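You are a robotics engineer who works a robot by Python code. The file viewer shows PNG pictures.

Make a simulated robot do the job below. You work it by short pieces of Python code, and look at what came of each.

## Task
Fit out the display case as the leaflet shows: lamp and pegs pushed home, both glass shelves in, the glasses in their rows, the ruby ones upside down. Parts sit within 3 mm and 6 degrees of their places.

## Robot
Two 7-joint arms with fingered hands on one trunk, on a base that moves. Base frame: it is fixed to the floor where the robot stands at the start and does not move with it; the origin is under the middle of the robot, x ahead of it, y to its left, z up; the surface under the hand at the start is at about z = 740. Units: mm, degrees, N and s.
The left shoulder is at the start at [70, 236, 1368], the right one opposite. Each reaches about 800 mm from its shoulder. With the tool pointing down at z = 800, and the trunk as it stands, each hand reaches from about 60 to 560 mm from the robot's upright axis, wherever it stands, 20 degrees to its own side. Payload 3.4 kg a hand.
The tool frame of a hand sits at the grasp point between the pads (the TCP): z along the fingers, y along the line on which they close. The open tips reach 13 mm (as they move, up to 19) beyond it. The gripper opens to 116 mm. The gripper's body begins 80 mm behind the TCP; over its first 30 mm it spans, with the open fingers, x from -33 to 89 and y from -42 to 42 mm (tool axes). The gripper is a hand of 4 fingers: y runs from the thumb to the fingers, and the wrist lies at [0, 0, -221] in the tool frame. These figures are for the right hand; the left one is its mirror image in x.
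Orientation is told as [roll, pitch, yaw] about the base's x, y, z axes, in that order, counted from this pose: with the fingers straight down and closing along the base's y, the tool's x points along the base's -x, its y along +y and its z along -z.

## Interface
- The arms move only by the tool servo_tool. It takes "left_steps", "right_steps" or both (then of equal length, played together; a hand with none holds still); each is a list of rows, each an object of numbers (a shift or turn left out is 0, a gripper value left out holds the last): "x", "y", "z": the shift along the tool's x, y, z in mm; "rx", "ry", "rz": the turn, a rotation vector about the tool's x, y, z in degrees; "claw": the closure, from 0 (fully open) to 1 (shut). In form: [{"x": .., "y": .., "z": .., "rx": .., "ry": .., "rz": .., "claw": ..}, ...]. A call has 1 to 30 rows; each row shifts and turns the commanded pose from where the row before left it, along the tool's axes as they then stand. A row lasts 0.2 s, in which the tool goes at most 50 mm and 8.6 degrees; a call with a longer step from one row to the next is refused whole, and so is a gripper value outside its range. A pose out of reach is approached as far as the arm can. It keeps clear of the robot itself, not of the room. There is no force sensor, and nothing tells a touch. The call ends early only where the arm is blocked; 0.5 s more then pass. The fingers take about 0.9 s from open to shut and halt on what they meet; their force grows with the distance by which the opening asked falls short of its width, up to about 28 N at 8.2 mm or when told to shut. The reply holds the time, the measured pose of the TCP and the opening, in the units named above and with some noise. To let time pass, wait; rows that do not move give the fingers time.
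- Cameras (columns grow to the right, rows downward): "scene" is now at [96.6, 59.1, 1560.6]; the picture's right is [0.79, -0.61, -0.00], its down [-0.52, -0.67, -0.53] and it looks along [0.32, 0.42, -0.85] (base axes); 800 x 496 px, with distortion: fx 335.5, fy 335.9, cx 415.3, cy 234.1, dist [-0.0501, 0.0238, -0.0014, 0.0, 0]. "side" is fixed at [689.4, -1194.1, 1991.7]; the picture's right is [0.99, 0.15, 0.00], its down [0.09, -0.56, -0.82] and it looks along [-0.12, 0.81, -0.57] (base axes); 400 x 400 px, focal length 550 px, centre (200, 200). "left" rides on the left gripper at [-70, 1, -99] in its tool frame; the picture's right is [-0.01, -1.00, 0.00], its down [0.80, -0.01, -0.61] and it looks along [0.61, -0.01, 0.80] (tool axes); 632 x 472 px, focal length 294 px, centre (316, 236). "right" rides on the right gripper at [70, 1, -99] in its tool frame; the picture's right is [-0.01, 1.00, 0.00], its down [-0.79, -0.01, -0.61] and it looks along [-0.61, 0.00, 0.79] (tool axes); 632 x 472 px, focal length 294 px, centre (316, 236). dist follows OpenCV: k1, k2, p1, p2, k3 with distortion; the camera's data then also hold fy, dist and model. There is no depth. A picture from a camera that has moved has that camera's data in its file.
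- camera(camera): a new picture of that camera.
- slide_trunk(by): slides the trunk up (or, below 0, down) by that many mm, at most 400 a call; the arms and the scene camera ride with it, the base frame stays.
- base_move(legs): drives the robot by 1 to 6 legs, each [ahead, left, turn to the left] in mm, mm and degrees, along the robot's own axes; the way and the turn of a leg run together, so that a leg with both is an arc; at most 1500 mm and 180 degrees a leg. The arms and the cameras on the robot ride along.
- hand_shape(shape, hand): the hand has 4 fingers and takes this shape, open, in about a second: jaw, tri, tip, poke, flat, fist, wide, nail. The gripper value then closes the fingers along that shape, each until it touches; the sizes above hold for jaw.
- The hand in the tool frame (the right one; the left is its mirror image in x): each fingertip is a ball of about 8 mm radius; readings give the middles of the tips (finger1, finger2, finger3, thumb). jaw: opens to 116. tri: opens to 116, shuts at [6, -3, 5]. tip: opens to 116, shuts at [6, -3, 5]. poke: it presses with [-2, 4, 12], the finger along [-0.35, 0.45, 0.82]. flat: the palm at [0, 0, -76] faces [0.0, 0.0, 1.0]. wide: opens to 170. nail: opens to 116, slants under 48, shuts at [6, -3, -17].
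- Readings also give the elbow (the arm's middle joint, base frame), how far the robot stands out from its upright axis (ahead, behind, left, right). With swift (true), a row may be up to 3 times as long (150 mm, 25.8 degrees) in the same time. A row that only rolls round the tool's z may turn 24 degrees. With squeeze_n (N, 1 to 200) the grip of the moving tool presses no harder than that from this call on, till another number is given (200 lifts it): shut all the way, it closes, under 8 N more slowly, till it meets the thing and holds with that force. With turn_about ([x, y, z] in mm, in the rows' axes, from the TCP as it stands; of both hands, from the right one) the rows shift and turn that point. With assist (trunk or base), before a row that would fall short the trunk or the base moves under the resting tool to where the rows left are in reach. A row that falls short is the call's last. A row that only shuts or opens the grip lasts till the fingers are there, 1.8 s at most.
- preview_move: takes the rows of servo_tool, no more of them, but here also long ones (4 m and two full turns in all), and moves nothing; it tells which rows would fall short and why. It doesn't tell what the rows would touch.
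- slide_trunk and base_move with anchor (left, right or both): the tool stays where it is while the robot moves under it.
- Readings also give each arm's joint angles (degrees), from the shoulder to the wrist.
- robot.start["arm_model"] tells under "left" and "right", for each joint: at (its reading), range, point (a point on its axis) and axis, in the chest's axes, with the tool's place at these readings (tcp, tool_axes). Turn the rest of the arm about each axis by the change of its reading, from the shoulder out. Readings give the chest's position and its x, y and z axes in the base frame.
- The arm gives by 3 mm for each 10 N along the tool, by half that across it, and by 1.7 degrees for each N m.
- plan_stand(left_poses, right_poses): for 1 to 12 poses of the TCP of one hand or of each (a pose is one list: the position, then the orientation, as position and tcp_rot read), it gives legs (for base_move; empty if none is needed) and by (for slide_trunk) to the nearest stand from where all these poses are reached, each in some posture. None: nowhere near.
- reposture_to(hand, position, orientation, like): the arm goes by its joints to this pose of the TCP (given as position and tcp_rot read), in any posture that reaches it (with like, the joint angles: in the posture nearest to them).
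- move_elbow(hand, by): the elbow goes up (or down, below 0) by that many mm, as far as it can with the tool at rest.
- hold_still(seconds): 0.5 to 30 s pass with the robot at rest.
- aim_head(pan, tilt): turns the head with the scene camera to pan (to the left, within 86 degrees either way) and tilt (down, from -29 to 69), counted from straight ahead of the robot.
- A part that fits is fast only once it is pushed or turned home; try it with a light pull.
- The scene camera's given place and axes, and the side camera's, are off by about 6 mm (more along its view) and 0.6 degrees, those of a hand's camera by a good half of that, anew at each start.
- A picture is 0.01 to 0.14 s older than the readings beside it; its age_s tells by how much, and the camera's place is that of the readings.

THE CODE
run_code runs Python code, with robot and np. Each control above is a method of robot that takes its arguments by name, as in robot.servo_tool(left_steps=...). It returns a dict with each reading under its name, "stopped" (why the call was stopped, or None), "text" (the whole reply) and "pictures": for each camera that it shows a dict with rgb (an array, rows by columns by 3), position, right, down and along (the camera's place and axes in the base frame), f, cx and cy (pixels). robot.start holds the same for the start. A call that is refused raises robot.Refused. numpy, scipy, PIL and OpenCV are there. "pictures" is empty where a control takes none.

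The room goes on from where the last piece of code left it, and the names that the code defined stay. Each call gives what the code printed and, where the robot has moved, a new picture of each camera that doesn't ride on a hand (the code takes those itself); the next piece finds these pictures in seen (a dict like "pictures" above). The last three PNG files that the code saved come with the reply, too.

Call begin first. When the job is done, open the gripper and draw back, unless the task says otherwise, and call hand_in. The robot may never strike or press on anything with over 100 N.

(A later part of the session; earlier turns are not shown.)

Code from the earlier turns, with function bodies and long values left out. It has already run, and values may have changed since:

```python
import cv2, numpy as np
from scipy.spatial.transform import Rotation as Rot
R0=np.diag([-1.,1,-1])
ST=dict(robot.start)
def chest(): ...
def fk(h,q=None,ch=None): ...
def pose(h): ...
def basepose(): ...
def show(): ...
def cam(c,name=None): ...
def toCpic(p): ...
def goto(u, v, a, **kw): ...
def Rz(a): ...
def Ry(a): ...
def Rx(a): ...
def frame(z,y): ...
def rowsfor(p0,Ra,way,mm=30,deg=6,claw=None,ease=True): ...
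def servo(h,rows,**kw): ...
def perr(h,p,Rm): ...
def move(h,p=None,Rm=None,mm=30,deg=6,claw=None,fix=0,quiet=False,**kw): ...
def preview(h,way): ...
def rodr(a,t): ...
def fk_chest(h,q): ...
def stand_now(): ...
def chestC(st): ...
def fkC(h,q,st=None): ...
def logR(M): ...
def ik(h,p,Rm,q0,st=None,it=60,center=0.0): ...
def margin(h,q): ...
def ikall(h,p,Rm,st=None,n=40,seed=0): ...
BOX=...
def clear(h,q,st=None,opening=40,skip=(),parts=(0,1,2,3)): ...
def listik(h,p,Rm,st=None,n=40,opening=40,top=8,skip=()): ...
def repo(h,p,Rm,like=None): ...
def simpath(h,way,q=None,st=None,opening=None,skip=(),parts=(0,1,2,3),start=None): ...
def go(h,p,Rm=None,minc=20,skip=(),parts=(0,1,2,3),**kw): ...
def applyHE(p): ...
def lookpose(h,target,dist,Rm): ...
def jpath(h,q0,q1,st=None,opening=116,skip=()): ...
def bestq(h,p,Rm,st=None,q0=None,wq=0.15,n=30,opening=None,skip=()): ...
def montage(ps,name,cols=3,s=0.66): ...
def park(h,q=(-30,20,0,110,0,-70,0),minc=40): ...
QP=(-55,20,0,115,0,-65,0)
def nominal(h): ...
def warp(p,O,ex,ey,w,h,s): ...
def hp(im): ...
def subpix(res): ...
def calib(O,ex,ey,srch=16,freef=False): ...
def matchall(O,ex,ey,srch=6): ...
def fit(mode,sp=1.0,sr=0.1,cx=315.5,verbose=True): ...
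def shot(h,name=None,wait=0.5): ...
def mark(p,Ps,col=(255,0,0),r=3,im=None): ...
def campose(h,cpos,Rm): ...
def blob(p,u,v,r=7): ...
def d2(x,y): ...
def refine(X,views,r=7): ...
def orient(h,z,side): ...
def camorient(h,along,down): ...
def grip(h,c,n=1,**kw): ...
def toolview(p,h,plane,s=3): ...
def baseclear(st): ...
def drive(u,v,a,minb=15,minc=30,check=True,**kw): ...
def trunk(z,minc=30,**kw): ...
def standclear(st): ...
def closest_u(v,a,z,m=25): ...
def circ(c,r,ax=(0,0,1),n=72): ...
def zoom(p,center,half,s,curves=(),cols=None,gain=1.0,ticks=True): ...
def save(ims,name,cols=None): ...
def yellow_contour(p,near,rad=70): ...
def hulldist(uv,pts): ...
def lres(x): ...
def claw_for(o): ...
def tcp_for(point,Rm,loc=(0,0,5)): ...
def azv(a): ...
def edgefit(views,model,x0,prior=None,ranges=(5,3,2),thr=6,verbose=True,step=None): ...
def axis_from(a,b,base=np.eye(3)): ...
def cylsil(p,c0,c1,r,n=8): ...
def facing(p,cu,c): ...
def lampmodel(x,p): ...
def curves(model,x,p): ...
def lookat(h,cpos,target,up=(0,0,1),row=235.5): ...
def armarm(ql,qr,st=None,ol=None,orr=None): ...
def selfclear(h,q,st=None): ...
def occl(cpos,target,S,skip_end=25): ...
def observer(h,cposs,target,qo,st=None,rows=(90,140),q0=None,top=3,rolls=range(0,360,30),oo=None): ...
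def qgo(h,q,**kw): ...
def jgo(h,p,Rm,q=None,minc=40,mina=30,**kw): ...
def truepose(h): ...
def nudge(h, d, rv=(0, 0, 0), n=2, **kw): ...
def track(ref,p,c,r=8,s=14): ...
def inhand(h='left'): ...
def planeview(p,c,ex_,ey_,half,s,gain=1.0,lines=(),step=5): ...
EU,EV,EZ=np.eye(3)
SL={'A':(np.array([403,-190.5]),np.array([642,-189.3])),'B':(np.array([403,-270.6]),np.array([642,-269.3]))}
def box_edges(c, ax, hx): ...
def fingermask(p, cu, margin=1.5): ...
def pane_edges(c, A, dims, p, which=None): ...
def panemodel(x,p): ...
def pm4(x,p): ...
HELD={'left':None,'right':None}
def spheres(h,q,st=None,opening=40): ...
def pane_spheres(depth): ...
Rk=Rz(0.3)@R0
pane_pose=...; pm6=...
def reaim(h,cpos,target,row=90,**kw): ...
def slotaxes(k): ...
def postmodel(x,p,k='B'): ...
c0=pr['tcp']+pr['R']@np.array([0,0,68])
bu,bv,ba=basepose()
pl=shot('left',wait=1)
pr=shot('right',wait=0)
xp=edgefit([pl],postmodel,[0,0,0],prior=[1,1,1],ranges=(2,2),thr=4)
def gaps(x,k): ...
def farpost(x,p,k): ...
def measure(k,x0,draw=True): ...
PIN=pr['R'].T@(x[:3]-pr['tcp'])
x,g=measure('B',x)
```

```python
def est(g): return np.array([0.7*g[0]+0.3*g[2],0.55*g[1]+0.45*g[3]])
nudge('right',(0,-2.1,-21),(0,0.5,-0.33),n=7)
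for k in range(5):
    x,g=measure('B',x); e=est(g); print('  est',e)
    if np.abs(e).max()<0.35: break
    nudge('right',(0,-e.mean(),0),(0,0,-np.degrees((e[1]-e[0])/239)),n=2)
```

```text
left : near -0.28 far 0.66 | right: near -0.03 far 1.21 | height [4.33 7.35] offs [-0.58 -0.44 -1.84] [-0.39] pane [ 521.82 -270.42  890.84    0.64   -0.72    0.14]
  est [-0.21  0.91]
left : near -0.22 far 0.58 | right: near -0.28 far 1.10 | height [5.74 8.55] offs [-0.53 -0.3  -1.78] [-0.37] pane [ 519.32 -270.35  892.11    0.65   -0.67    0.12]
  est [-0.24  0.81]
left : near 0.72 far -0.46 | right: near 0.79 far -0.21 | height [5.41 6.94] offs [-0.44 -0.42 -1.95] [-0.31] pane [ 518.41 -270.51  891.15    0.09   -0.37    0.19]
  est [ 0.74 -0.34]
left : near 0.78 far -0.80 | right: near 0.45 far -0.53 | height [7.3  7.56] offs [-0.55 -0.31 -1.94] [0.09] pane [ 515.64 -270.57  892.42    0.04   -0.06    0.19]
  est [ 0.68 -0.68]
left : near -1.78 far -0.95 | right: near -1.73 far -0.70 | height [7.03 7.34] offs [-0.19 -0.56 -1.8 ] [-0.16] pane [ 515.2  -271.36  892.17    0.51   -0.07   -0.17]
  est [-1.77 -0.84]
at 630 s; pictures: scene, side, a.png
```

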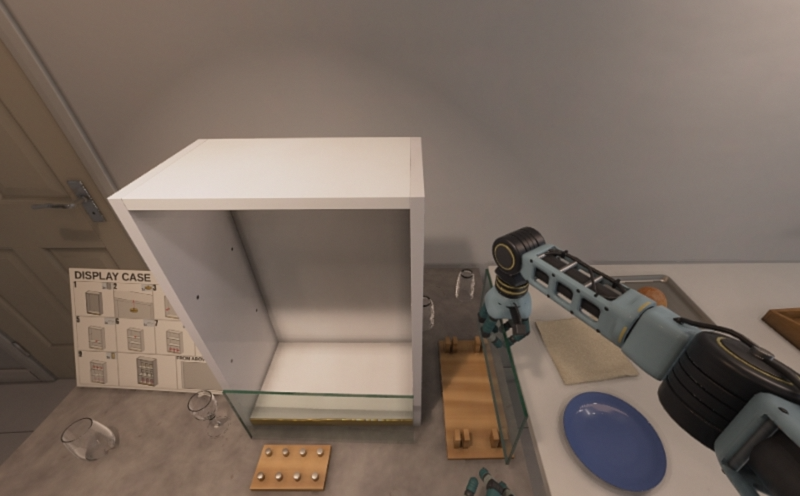

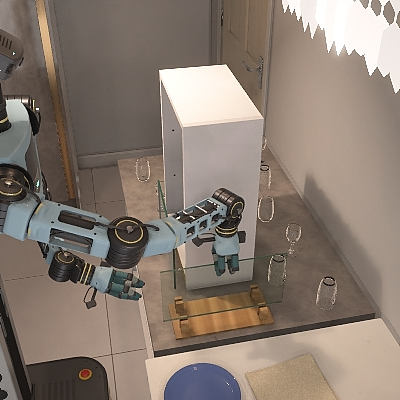

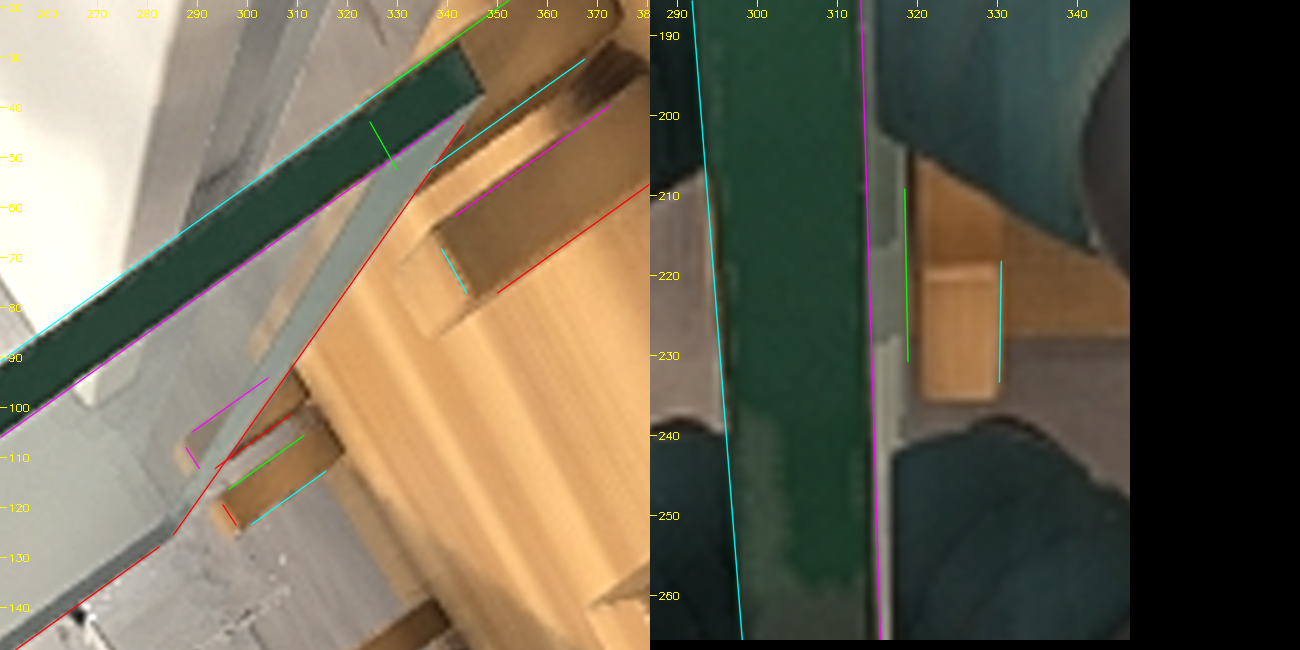

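```python
def seq(h,offs,**kw):
    # offs: list of (shift, rotvec deg) in the counter frame, absolute from the present commanded pose
    p0,Ra=pose(h); way=[(p0+np.array(d,float),Rot.from_rotvec(np.radians(r)).as_matrix()@Ra) for d,r in offs]
    return servo(h,rowsfor(p0,Ra,way,mm=45,deg=8,ease=False),**kw)
x,g=measure('B',x,False); e=est(g); hgt=gaps(x,'B')[:,1].mean()
nudge('right',(5,-e.mean(),-(hgt-2.5)),(0,0,-np.degrees((e[1]-e[0])/239)),n=3)
x,g=measure('B',x,False); e=est(g); hgt=gaps(x,'B')[:,1].mean()
y0=-np.degrees((e[1]-e[0])/239)
seq('right',[((0,-e.mean(),-hgt*0.5),(0,0,y0)),((0,-e.mean(),-hgt-1),(0,0,y0)),((0,-e.mean(),-hgt-3),(0,0,y0))])
x,g=measure('B',x)
```

```text
left : near -0.37 far -0.66 | right: near -0.17 far -0.20 | height [5.91 7.48] offs [-0.65 -0.68 -1.9 ] [-0.64] pane [ 518.81 -270.79  891.67    0.31   -0.38   -0.14]
left : near 0.92 far 0.97 | right: near 1.25 far 1.34 | height [0.48 1.59] offs [-0.66 -0.86 -1.96] [-1.02] pane [ 527.37 -269.68  886.06    0.32   -0.27    0.02]
left : near 0.61 far 0.45 | right: near 0.77 far 0.64 | height [-1.38 -0.53] offs [-0.48 -0.79 -1.91] [-0.56] pane [ 520.85 -269.56  884.04    0.27   -0.2    -0.28]
at 635 s; pictures: scene, side, a.png
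```

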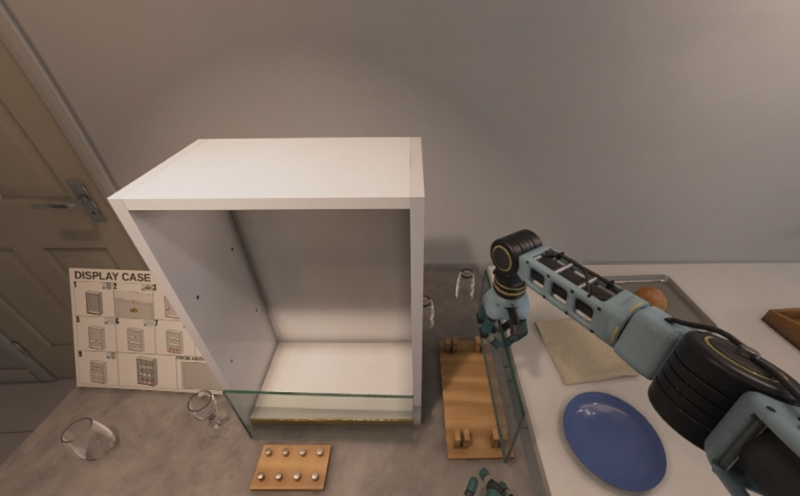

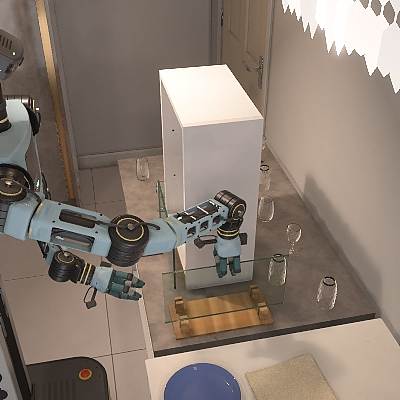

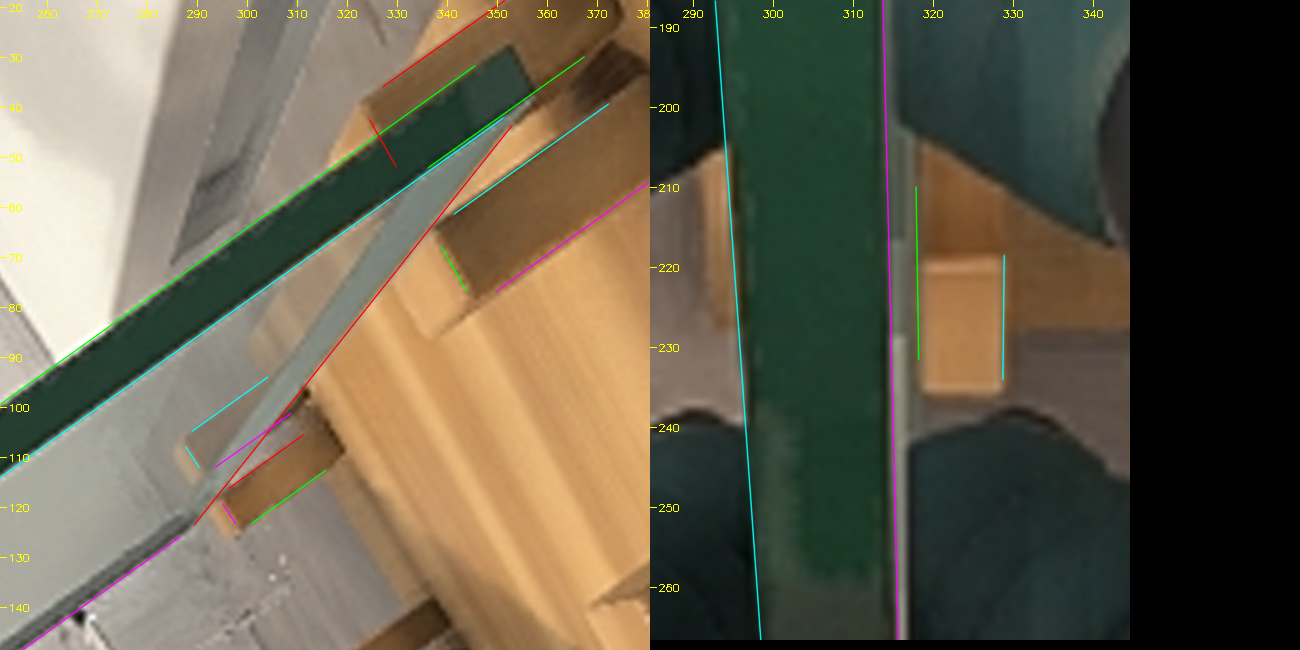

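```python
seq('right',[((0,-0.5,-0.7),(0,0,0)),((0,-1.0,-1.5),(0,0,0)),((0,-1.3,-2.5),(0,0,0)),((0,-0.8,-4),(0,0,0))])
x,g=measure('B',x); print(pose('right')[0],ST['right_joint angles'])
```

```text
left : near -0.68 far -0.76 | right: near -0.54 far -0.55 | height [-6.83 -6.01] offs [-0.68 -0.56 -2.04] [-0.68] pane [ 525.2  -271.34  878.59    0.34   -0.2     0.03]
[ 527.79 -271.44  948.3 ] [68.5, 19.5, -72.7, 51.6, 67.9, -85.3, -60.2]
at 638 s; pictures: scene, side, a.png
```

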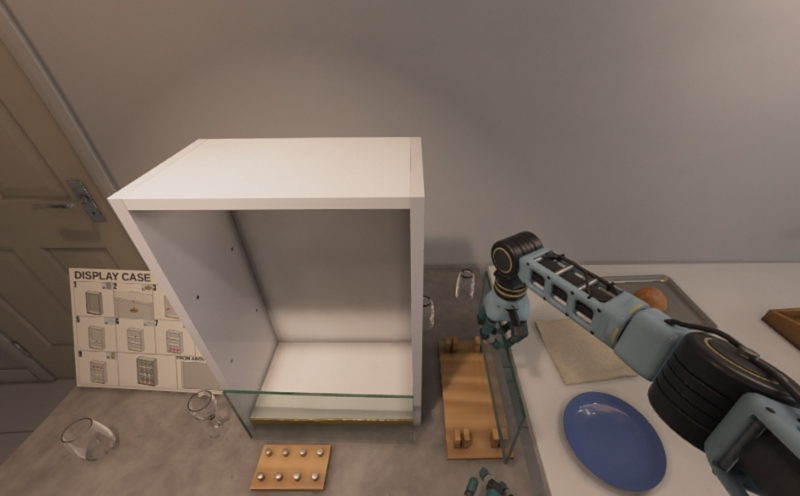

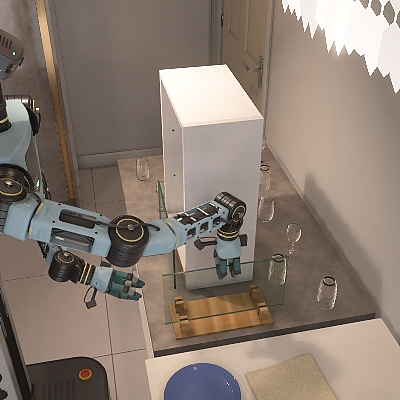

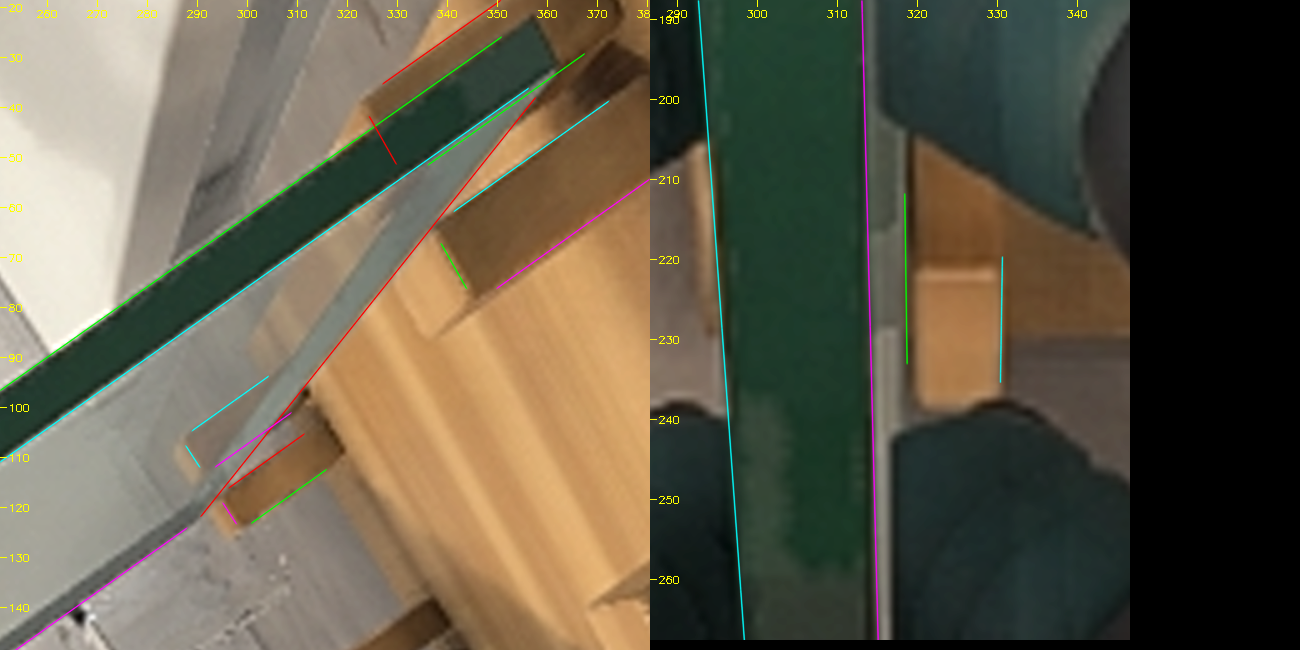

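```python
nudge('right',(0,0.5,-28),n=7); x,g=measure('B',x,False)
for k in range(3):
    nudge('right',(0,0,-4),n=2); z0=gaps(x,'B')[:,1].mean(); x,g=measure('B',x); print(pose('right')[0])
    if z0-gaps(x,'B')[:,1].mean()<2: break
```

```text
left : near -0.08 far -0.20 | right: near -0.20 far 0.27 | height [-38.17 -31.85] offs [-0.73 -0.62 -1.97] [-0.07] pane [ 520.43 -270.09  849.96    0.38   -1.51   -0.36]
left : near 0.08 far -0.15 | right: near 0.30 far 0.37 | height [-43.76 -37.24] offs [-0.71 -0.56 -1.96] [0.] pane [ 518.23 -270.09  844.42    0.32   -1.56   -0.39]
[ 526.03 -268.2   915.6 ]
left : near -1.13 far -0.44 | right: near -2.09 far -1.80 | height [-41.62 -42.81] offs [-0.6  -0.3  -1.95] [0.] pane [ 532.22 -271.27  842.74    0.43    0.29   -0.12]
[ 526.81 -270.64  912.5 ]
at 644 s; pictures: scene, side, a.png
```

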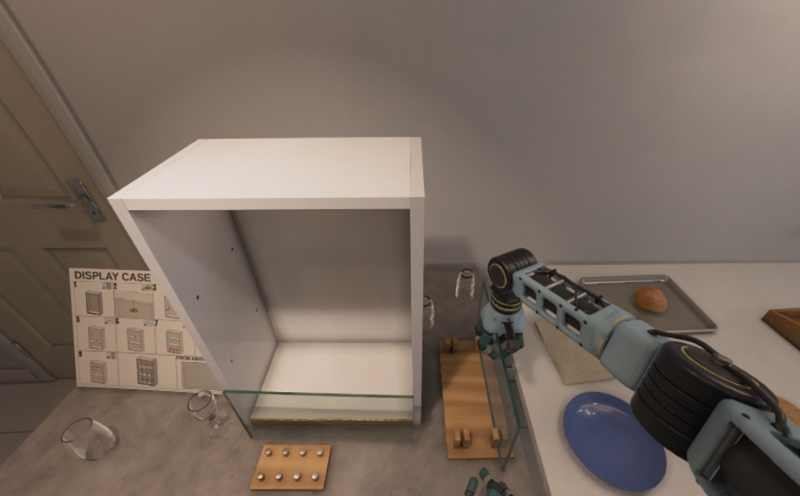

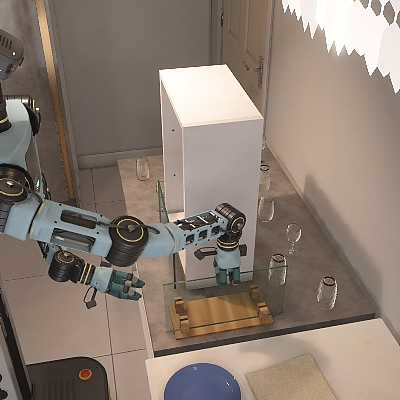

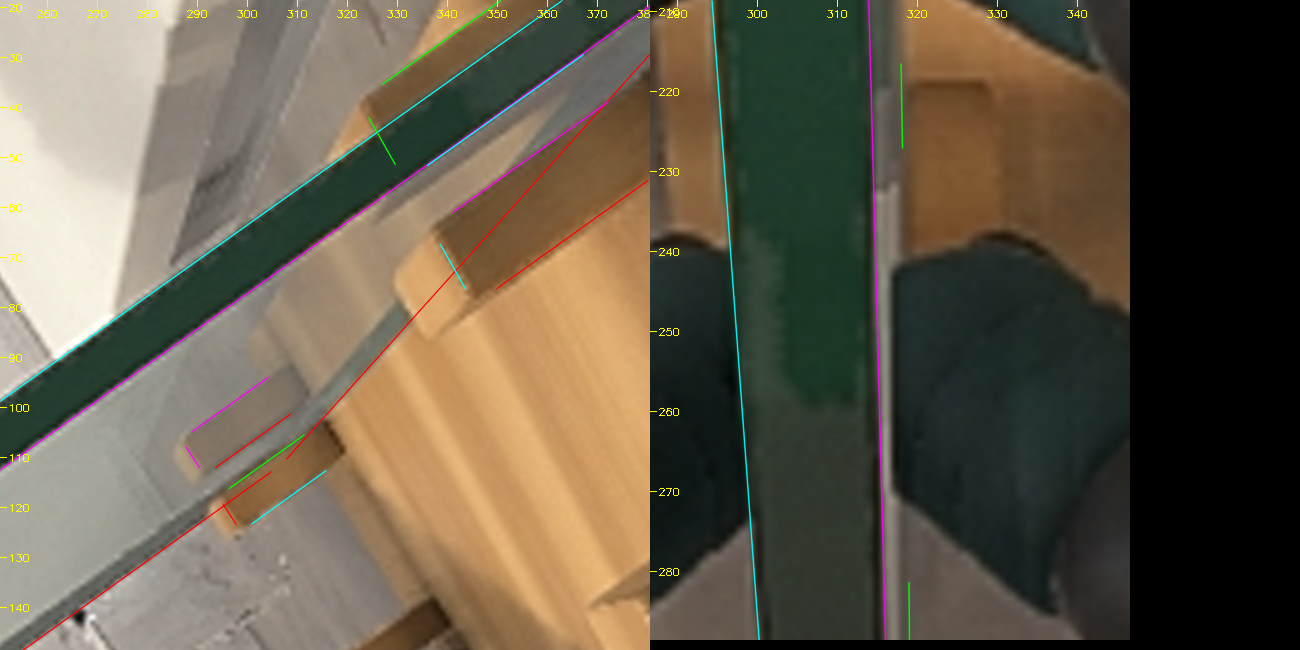

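```python
servo('right',[{'claw':claw_for(4)},{'claw':claw_for(8)},{'claw':claw_for(12)},{'claw':claw_for(18)},{'claw':claw_for(28)},{'claw':claw_for(36)},{}]); HELD['right']=None
print(ST['right_opening'],pose('right')[0])
p0,_=pose('right'); move('right',p0+[0,0,80],Rk,mm=10)
BOX['paneB']=((345,-276,748),(707,-265,940))
pl=shot('left'); pr=shot('right',wait=0)
xB=edgefit([pl,pr],pm6,[526,-270.5,843,0.3,0,0],prior=[4,2,2,1,1,1],ranges=(6,3,2))
save([pl['rgb'],pr['rgb']],'a.png')
```

```text
35.6 [ 526.39 -270.91  912.4 ]
right at [ 526.46 -270.72  995.7 ] err [-0.07 -0.19 -3.3 ] [-0.1 -0.4  0.4] open 35.6
edgefit [ 528.18 -270.31  842.39    0.35   -0.51   -0.05] n 179 med 0.24 inl 0.93
at 650 s; pictures: scene, side, a.png
```

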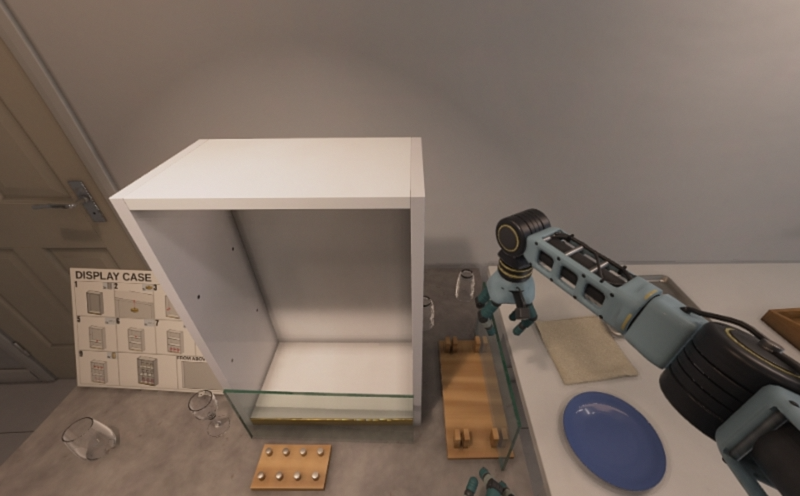

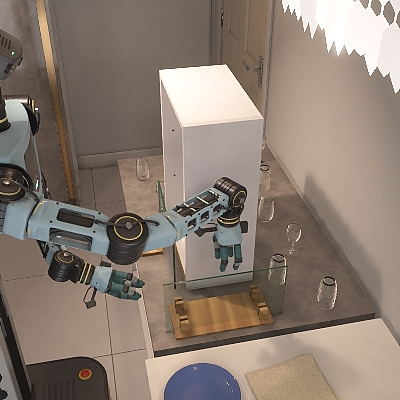

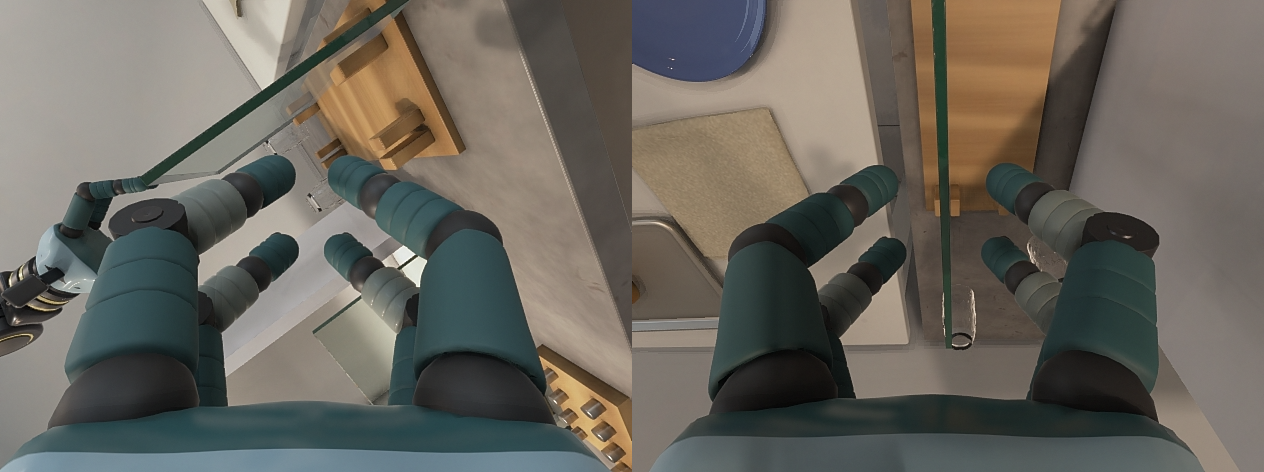

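```python
pL,RL=pose('left'); go('left',pL+[-70,190,0],RL,minc=40) and park('left',QP)
go('right',(330,-270,1040),Rk); go('right',(330,-270,1040),Rz(90)@R0)
drive(-100,-90,0); drive(-100,290,0)
Rp=Rz(88.7)@R0; PV=[]; grip('right',claw_for(40))
for pp in [(350,-130,1030),(350,91,1030),(412,91,1000)]:
    if go('right',pp,Rp): PV.append(shot('right'))
x=np.array([412.5,91,930,88.6])
for rg in((8,5),(3,2)): x=edgefit(PV,pm4,x,prior=[3,5,1,1],ranges=rg)
save([zoom(p,(290,200),(120,200),2,curves(pm4,x,p),gain=1.3) for p in PV],'a.png'); P1=x; show()
```

```text
left at [210.78 -23.22 876.3 ] err [-1.53  1.25  1.  ] [ 0.22 -0.01  0.05] open 12.0
left repo err [ 0.6   0.61 -0.22] [-0.04 -0.21 -0.13] q [-54.6, 20.2, -0.6, 114.6, -0.4, -64.9, 0.7]
right at [ 329.63 -271.24 1038.3 ] err [0.37 1.24 1.7 ] [-0.   0.1 -0.1] open 35.6
right at [ 330.22 -270.82 1039.9 ] err [-0.22  0.82  0.1 ] [ 0.2 -0.1  0.1] open 35.6
base [-99.69 -92.31   0.5 ]
base [-94.99 292.53  -0.7 ]
right at [ 348.82 -127.63 1032.3 ] err [ 1.18 -2.37 -2.3 ] [ 0.1  0.1 -0. ] open 40.6
right at [ 351.4    89.64 1026.4 ] err [-1.4   1.36  3.6 ] [0.  0.1 0.2] open 40.6
right at [ 410.47   87.64 1001.4 ] err [ 1.53  3.36 -1.4 ] [0.  0.  0.1] open 40.6
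edgefit [412.62  88.27 930.19  88.71] n 240 med 0.25 inl 0.81
edgefit [412.61  88.2  930.18  88.7 ] n 241 med 0.25 inl 0.9
left C [ 16.3 629.4 732.1] x [0.29 0.94 0.2 ] y [ 0.96 -0.27 -0.11] z [-0.05  0.22 -0.97] open 12.0 jaw q [-54.4, 20.3, -0.6, 114.2, -0.3, -64.6, 0.6] elbow [-215.03  617.86 1128.2 ]
right C [ 410.62   87.47 1001.3 ] x [-0.02 -1.    0.  ] y [-1.    0.02  0.  ] z [ 0.  0. -1.] open 40.6 jaw q [66.8, 41.5, -72.2, 90.9, 72.9, -92.0, -132.9] elbow [ 177.3  -111.48 1224.4 ]
base [-94.99 292.53  -0.7 ] chest z 1301.5 out [572.0, 263.0, 392.0, 470.0] t 678.5
at 678 s; pictures: scene, side, a.png
```

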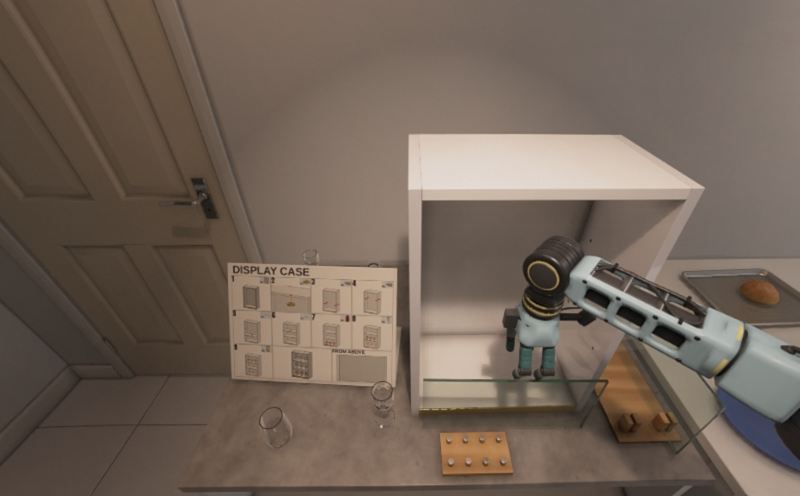

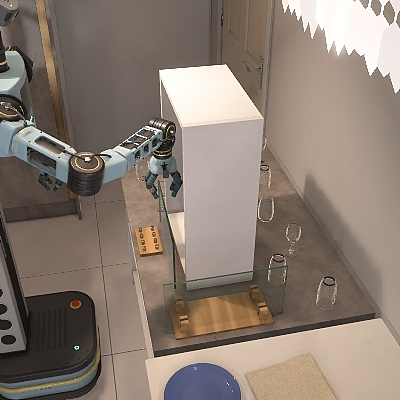

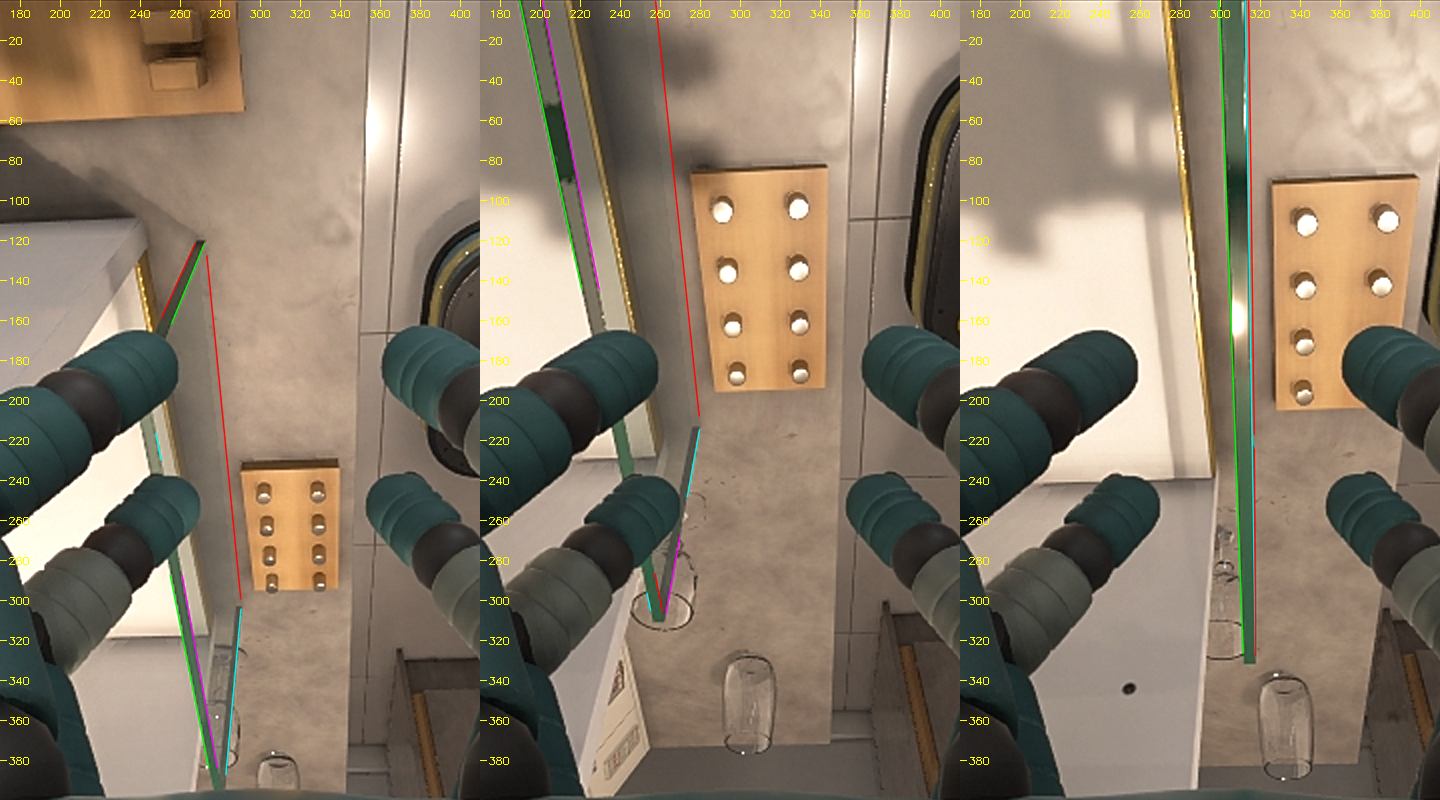

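```python
def grip_pane(P_,Rp,depth,skip,openw=40):
    grip('right',claw_for(openw),squeeze_n=200); zt=P_[2]-depth+5
    if not go('right',(P_[0],P_[1],P_[2]+30),Rp,mm=12,skip=skip,minc=8): return False
    if not go('right',(P_[0],P_[1],zt),Rp,mm=10,skip=skip,minc=8): return False
    for k in range(4):
        p=shot('right'); x=edgefit([p],pm4,P_[:4],prior=[3,3,1,1],verbose=False); A=Rz(x[3]); 
        loc=p['R'].T@(np.array([x[0],x[1],zt])-p['tcp']); al=p['R'].T@(np.array([P_[0],P_[1],zt])-p['tcp']); print(x,loc,al)
        if abs(loc[1])<0.9 and abs(al[0])<2 and abs(al[2])<2: break
        nudge('right',p['R']@[al[0],loc[1],al[2]])
    else: return False
    grip('right',claw_for(14)); servo('right',[{'claw':claw_for(10)},{'claw':claw_for(6)},{'claw':claw_for(3)},{'claw':1}]); print(ST['right_opening'],ST['right_fingertips'],pose('right')[0])
    return True
if grip_pane(P1,Rp,32,('pane1',)):
    nudge('right',(0,0,15),n=6); p2=shot('right',wait=1); print(ST['right_opening'],pose('right')[0])
    if ST['right_opening']>8:
        del BOX['pane1']; HELD['right']=pane_spheres(32)
        move('right',(411,88,965),Rp,mm=7); move('right',(380,88,1000),Rp,mm=8); go('right',(300,88,1000),Rp,mm=10)
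    print(ST['right_opening'])
```

```text
right at [413.67  90.69 958.4 ] err [-1.06 -2.49  1.78] [0.  0.  0.1] open 40.6
right at [410.79  88.48 903.  ] err [ 1.82 -0.28  0.18] [-0.11 -0.3  -0.5 ] open 40.6
[411.96  88.21 928.79  88.72] [-0.53  0.08  0.32] [-0.53 -0.57  0.32]
7.3 [[18.3, 7.4, 2.8], [-18.7, 7.5, 3.1], [-18.9, -8.1, 2.5], [19.2, -7.7, 3.2]] [411.44  88.77 901.5 ]
7.2 [410.87  88.12 918.7 ]
7.2
at 690 s; pictures: scene, side
```

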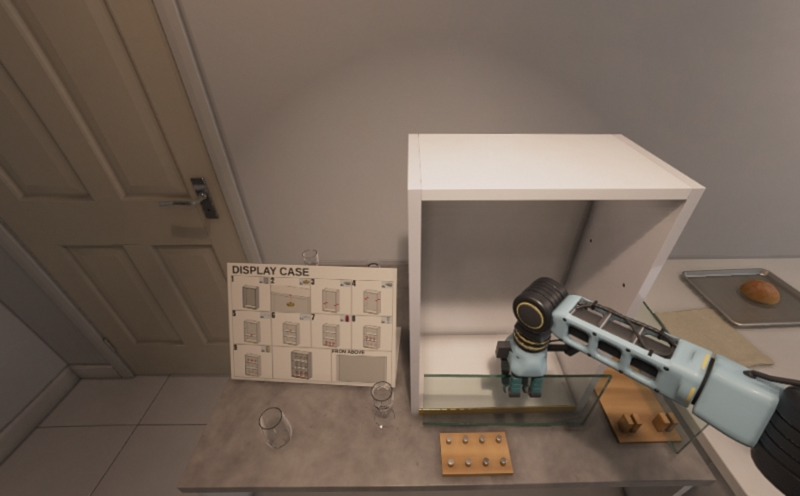

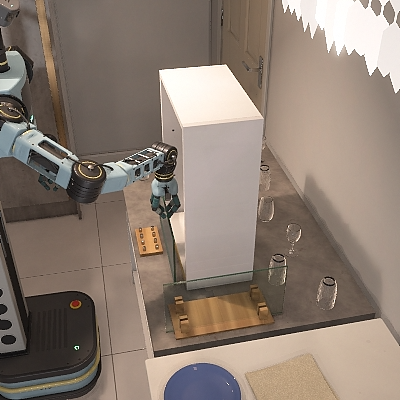

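```python
def topdepth(p):
    x=edgefit([p],pm6,np.r_[p['tcp']+p['R']@np.array([0,0,69.]),np.degrees(np.arctan2(-p['R'][1,0],-p['R'][0,0])),0,0],prior=[.3,.3,4,1,1,1],verbose=False); return p['R'].T@(x[:3]-p['tcp']),x[3:]
p3=shot('right',wait=5); print(ST['right_opening'],ST['right_fingertips'])
def endrow(p):
    g=p['rgb'][:,:,1].astype(float)-p['rgb'][:,:,0]; return [(r,int((g[r,270:330]>8).sum())) for r in(10,60,120)]
print(endrow(p2),endrow(p3),topdepth(p2),topdepth(p3))
save([zoom(p,(316,200),(100,200),2,gain=1.3) for p in (p2,p3)],'a.png')
```

```text
7.2 [[18.3, 7.4, 2.8], [-18.7, 7.5, 3.1], [-18.9, -8.1, 2.5], [18.9, -8.0, 2.6]]
[(10, 27), (60, 23), (120, 21)] [(10, 27), (60, 22), (120, 21)] (array([ 0.  , -0.01, 69.41]), array([88.9 , -0.07,  0.23])) (array([ 0.  , -0.01, 69.  ]), array([89.14, -0.04,  0.28]))
at 695 s; pictures: scene, side, a.png
```

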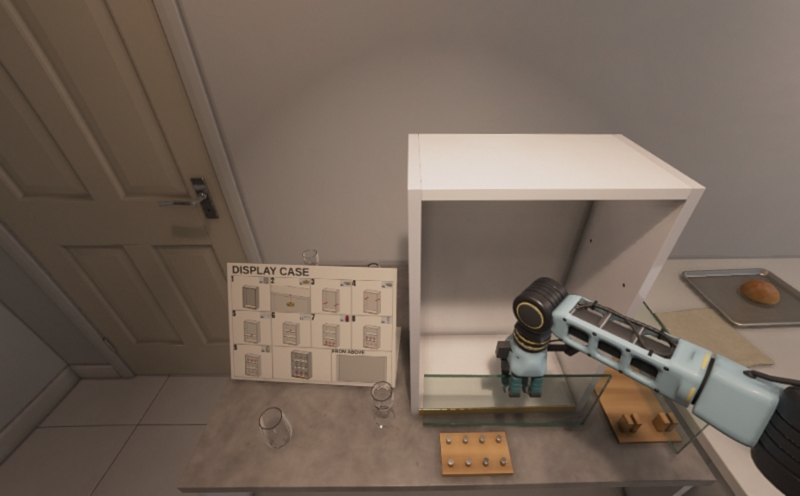

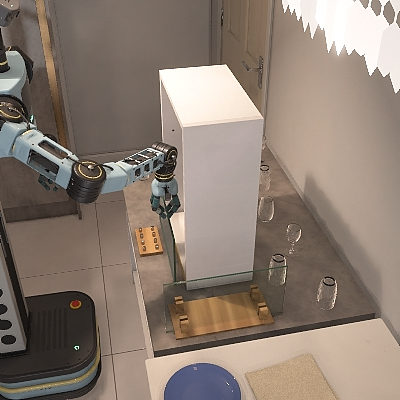

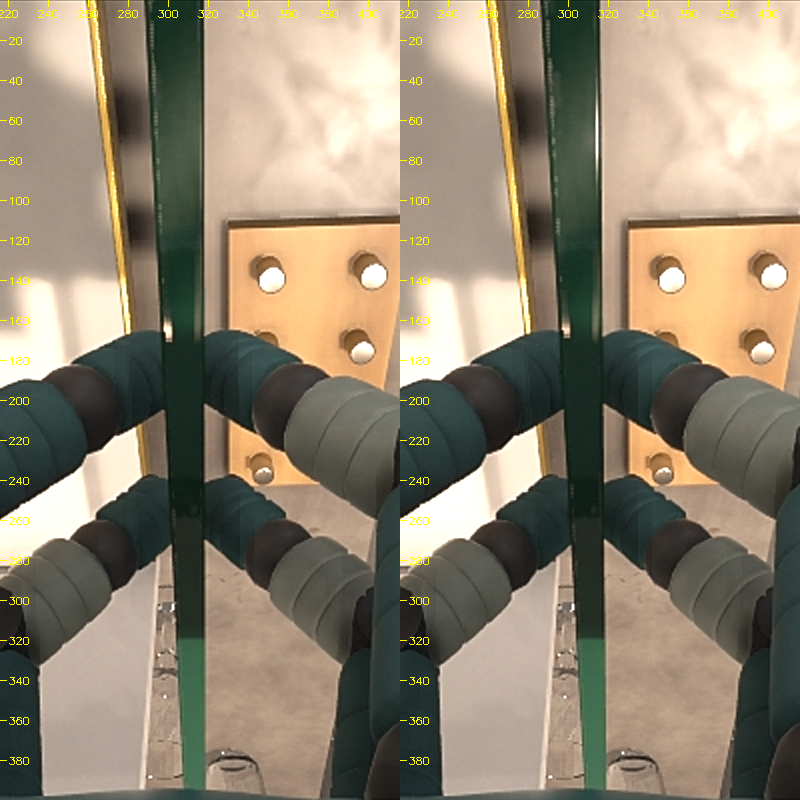

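```python
del BOX['pane1']; HELD['right']=pane_spheres(32)
move('right',(410,88,965),Rp,mm=7); move('right',(380,88,1000),Rp,mm=8); go('right',(300,88,1000),Rp,mm=10)
drive(-310,290,0)
p0,_=pose('right'); go('right',(110,p0[1]+40,1000),Rk,mm=10,deg=3)
drive(-310,-20,0)
go('right',(120,-190,1000),Rk,mm=10)
print(ST['right_opening'],topdepth(shot('right')))
drive(-80,-20,0,minc=40)
show()
```

```text
right at [410.22  88.37 964.  ] err [-0.22 -0.37  1.  ] [-0.11 -0.4  -0.  ] open 7.2
right at [ 381.04   87.1  1002.1 ] err [-1.04  0.9  -2.1 ] [ 0.11  0.5  -0.  ] open 7.2
right at [300.24  87.98 998.5 ] err [-0.24  0.02  1.5 ] [ 0.3   0.09 -0.1 ] open 7.2
base [-309.52  281.01    0.6 ]
right at [111.5  129.97 999.4 ] err [-1.5  -0.66  0.6 ] [-0.1 -0.2 -0.2] open 7.1
base [-315.98  -14.54   -0.5 ]
right at [ 118.12 -189.93 1001.6 ] err [ 1.88 -0.07 -1.6 ] [-0.1  0.1 -0. ] open 7.1
7.1 (array([-0.01,  0.01, 63.28]), array([ 0.37,  1.06, -0.11]))
base [-80.52 -19.13  -0.3 ]
left C [ 28.98 321.73 731.6 ] x [0.28 0.94 0.2 ] y [ 0.96 -0.26 -0.11] z [-0.05  0.22 -0.97] open 12.0 jaw q [-54.5, 20.3, -0.6, 114.3, -0.2, -64.7, 0.6] elbow [-204.43  311.2  1126.6 ]
right C [ 355.48 -193.44  998.9 ] x [-1.   -0.01 -0.  ] y [-0.01  1.    0.  ] z [ 0.  0. -1.] open 7.1 jaw q [55.6, 45.6, -64.4, 110.4, 67.7, -97.5, -32.8] elbow [ 168.32 -434.64 1193.3 ]
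base [-80.52 -19.13  -0.3 ] chest z 1301.2 out [485.0, 263.0, 392.0, 486.0] t 718.0
at 718 s; pictures: scene, side
```

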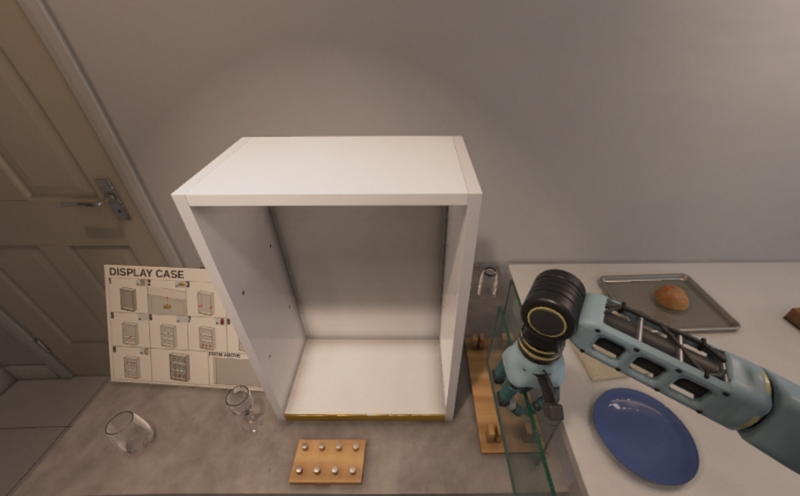

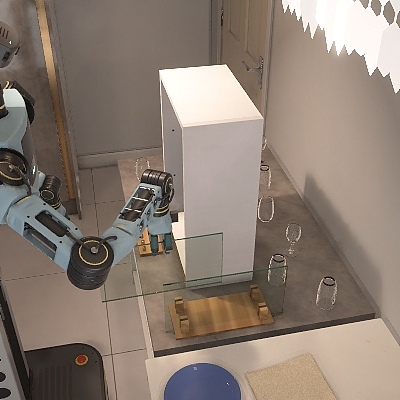

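```python
go('right',(524,-190,985),Rk,mm=10,minc=20)
ppo,Rmo=lookat('left',np.array([165,-165,880.]),(450,-190,790),-pl['down'],85)
q,ok=ik('left',ppo+[-70,150,0],Rmo,[-10,39,-74,118,-68,-49,58],center=0.2); print(q,ok)
if jgo('left',ppo+[-70,150,0],Rmo,q,minc=60) and go('left',ppo,Rmo,minc=50):
    x=np.array([524,-190,915,0.3,0,0]); PIN=np.array([-0.5,0,69.5]); x,g=measure('A',x); show()
    print(armarm(ST['left_joint angles'],ST['right_joint angles']),clear('right',ST['right_joint angles'],opening=7))
```

```text
right at [ 523.88 -189.45  982.8 ] err [ 0.12 -0.55  2.2 ] [ 0.  -0.3  0.1] open 7.1
[-13.12  34.02 -72.2  111.64 -74.97 -58.94  63.77] True
left repo err [-0.68  0.83  1.2 ] [-0.03 -0.1  -0.24] q [-13.8, 33.8, -71.7, 111.7, -75.6, -58.7, 63.6]
left at [ 277.94 -133.    875.7 ] err [ 2.5  0.2 -0.9] [-0.11 -0.26  0.07] open 12.0
left : near -0.34 far 1.07 | right: near 0.89 far 2.42 | height [28.43 30.09] offs [-0.54 -0.37 -2.  ] [-1.58] pane [ 524.11 -190.8   914.27    0.66   -0.4     0.53]
left C [ 277.98 -132.91  875.7 ] x [0.4  0.79 0.46] y [ 0.2  -0.57  0.8 ] z [ 0.89 -0.23 -0.39] open 12.0 jaw q [-3.9, 2.6, -70.4, 87.1, -70.1, -56.7, 52.8] elbow [ -19.46  200.21 1026.5 ]
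right C [ 524.87 -190.79  983.7 ] x [-1. -0.  0.] y [-0.  1.  0.] z [-0.  0. -1.] open 7.1 jaw q [69.2, 17.9, -65.7, 51.9, 63.8, -90.9, -60.8] elbow [ 243.2  -317.87 1216.1 ]
base [-80.43 -19.17  -0.3 ] chest z 1299.5 out [655.0, 263.0, 297.0, 372.0] t 728.7
65.92991969820683 (31.8, 'case_r', 3)
at 729 s; pictures: scene, side, a.png
```

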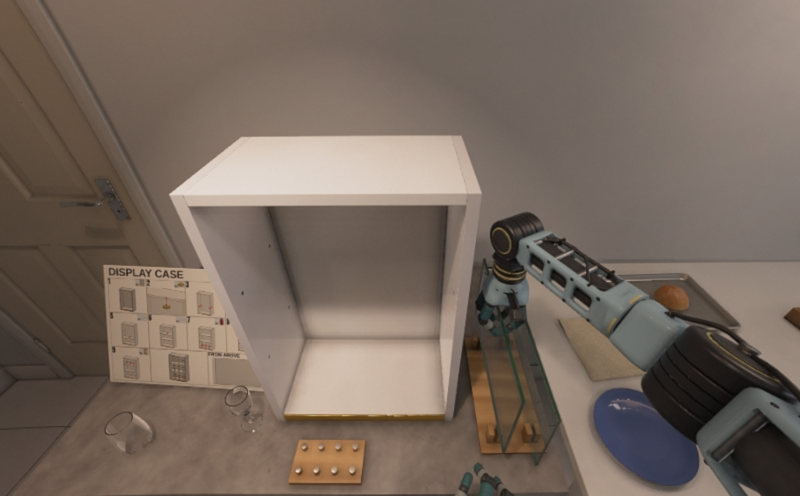

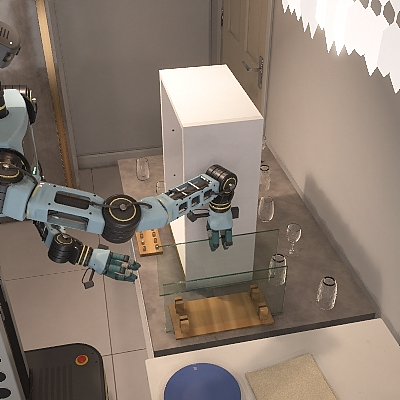

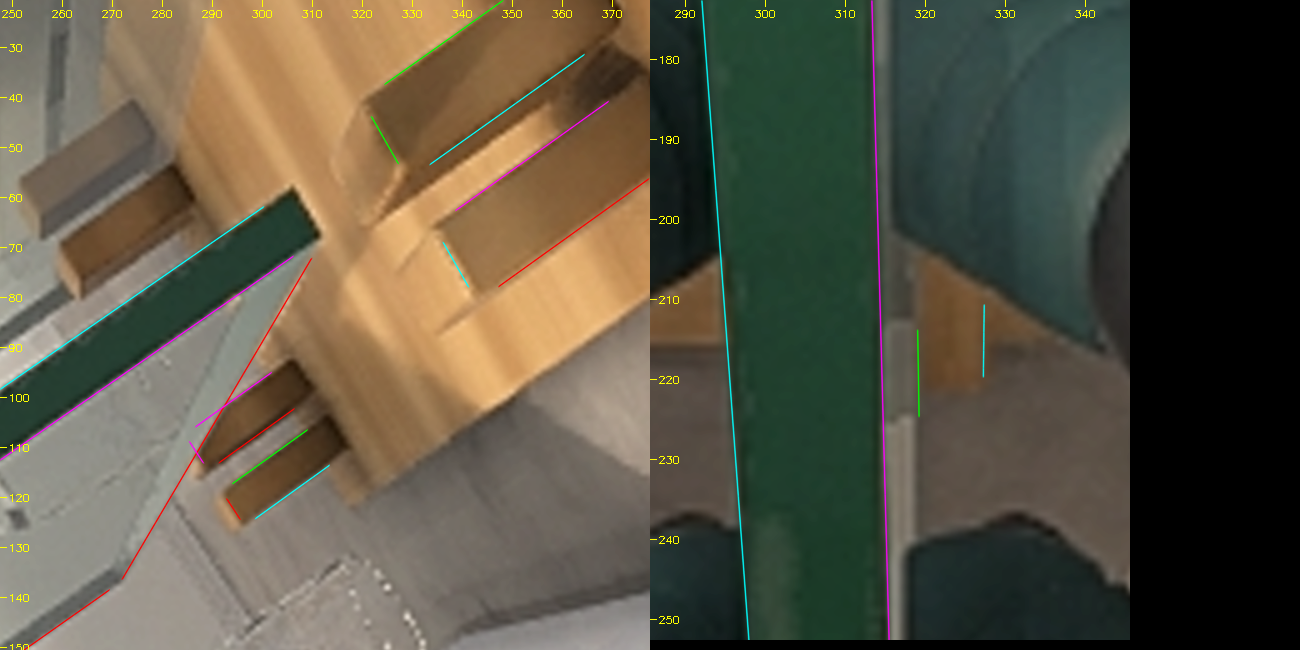

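```python
e=est(g); hgt=gaps(x,'A')[:,1].mean()
nudge('right',(0,-e.mean(),-(hgt-3)),(0,0.3,-np.degrees((e[1]-e[0])/239)),n=7)
for k in range(4):
    x,g=measure('A',x,False); e=est(g); hh=gaps(x,'A')[:,1]; hgt=hh.mean()
    if hh.max()<-3.5: break
    y0=-np.degrees((e[1]-e[0])/239); m=-e.mean()
    if hgt>0: seq('right',[((0,m,-hgt*0.5),(0,0,y0)),((0,m,-hgt-1),(0,0,y0)),((0,m,-hgt-3),(0,0,y0))])
    else: seq('right',[((0,m,0),(0,0,y0)),((0,1.8*m,-0.7),(0,0,1.5*y0)),((0,2*m,-1.5),(0,0,1.5*y0)),((0,1.3*m,-3),(0,0,y0))])
x,g=measure('A',x)
```

```text
left : near 1.95 far 3.41 | right: near 1.49 far 3.08 | height [4.81 6.28] offs [-0.44 -0.49 -1.6 ] [0.2] pane [ 518.39 -188.43  890.52    0.71   -0.35    0.49]
left : near 0.04 far -0.82 | right: near 0.11 far -0.83 | height [-4.5   0.27] offs [-0.49 -0.35 -1.82] [-0.37] pane [ 521.03 -191.91  882.87    0.12   -1.15    0.71]
left : near -0.86 far -1.51 | right: near 0.35 far -1.47 | height [-12.23  -3.01] offs [ 0.4   0.56 -2.03] [-0.63] pane [ 531.56 -191.94  877.79    0.12   -2.21    0.69]
left : near -1.05 far -1.14 | right: near -0.70 far -0.79 | height [-12.22  -1.79] offs [-0.09  0.03 -1.91] [-0.38] pane [ 526.52 -190.41  878.26    0.29   -2.5    -0.36]
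left : near -0.75 far -0.85 | right: near -1.26 far -1.13 | height [-19.33   2.11] offs [-0.    0.03 -1.76] [0.46] pane [ 525.05 -189.16  876.99    0.32   -5.13   -0.88]
at 741 s; pictures: scene, side, a.png
```

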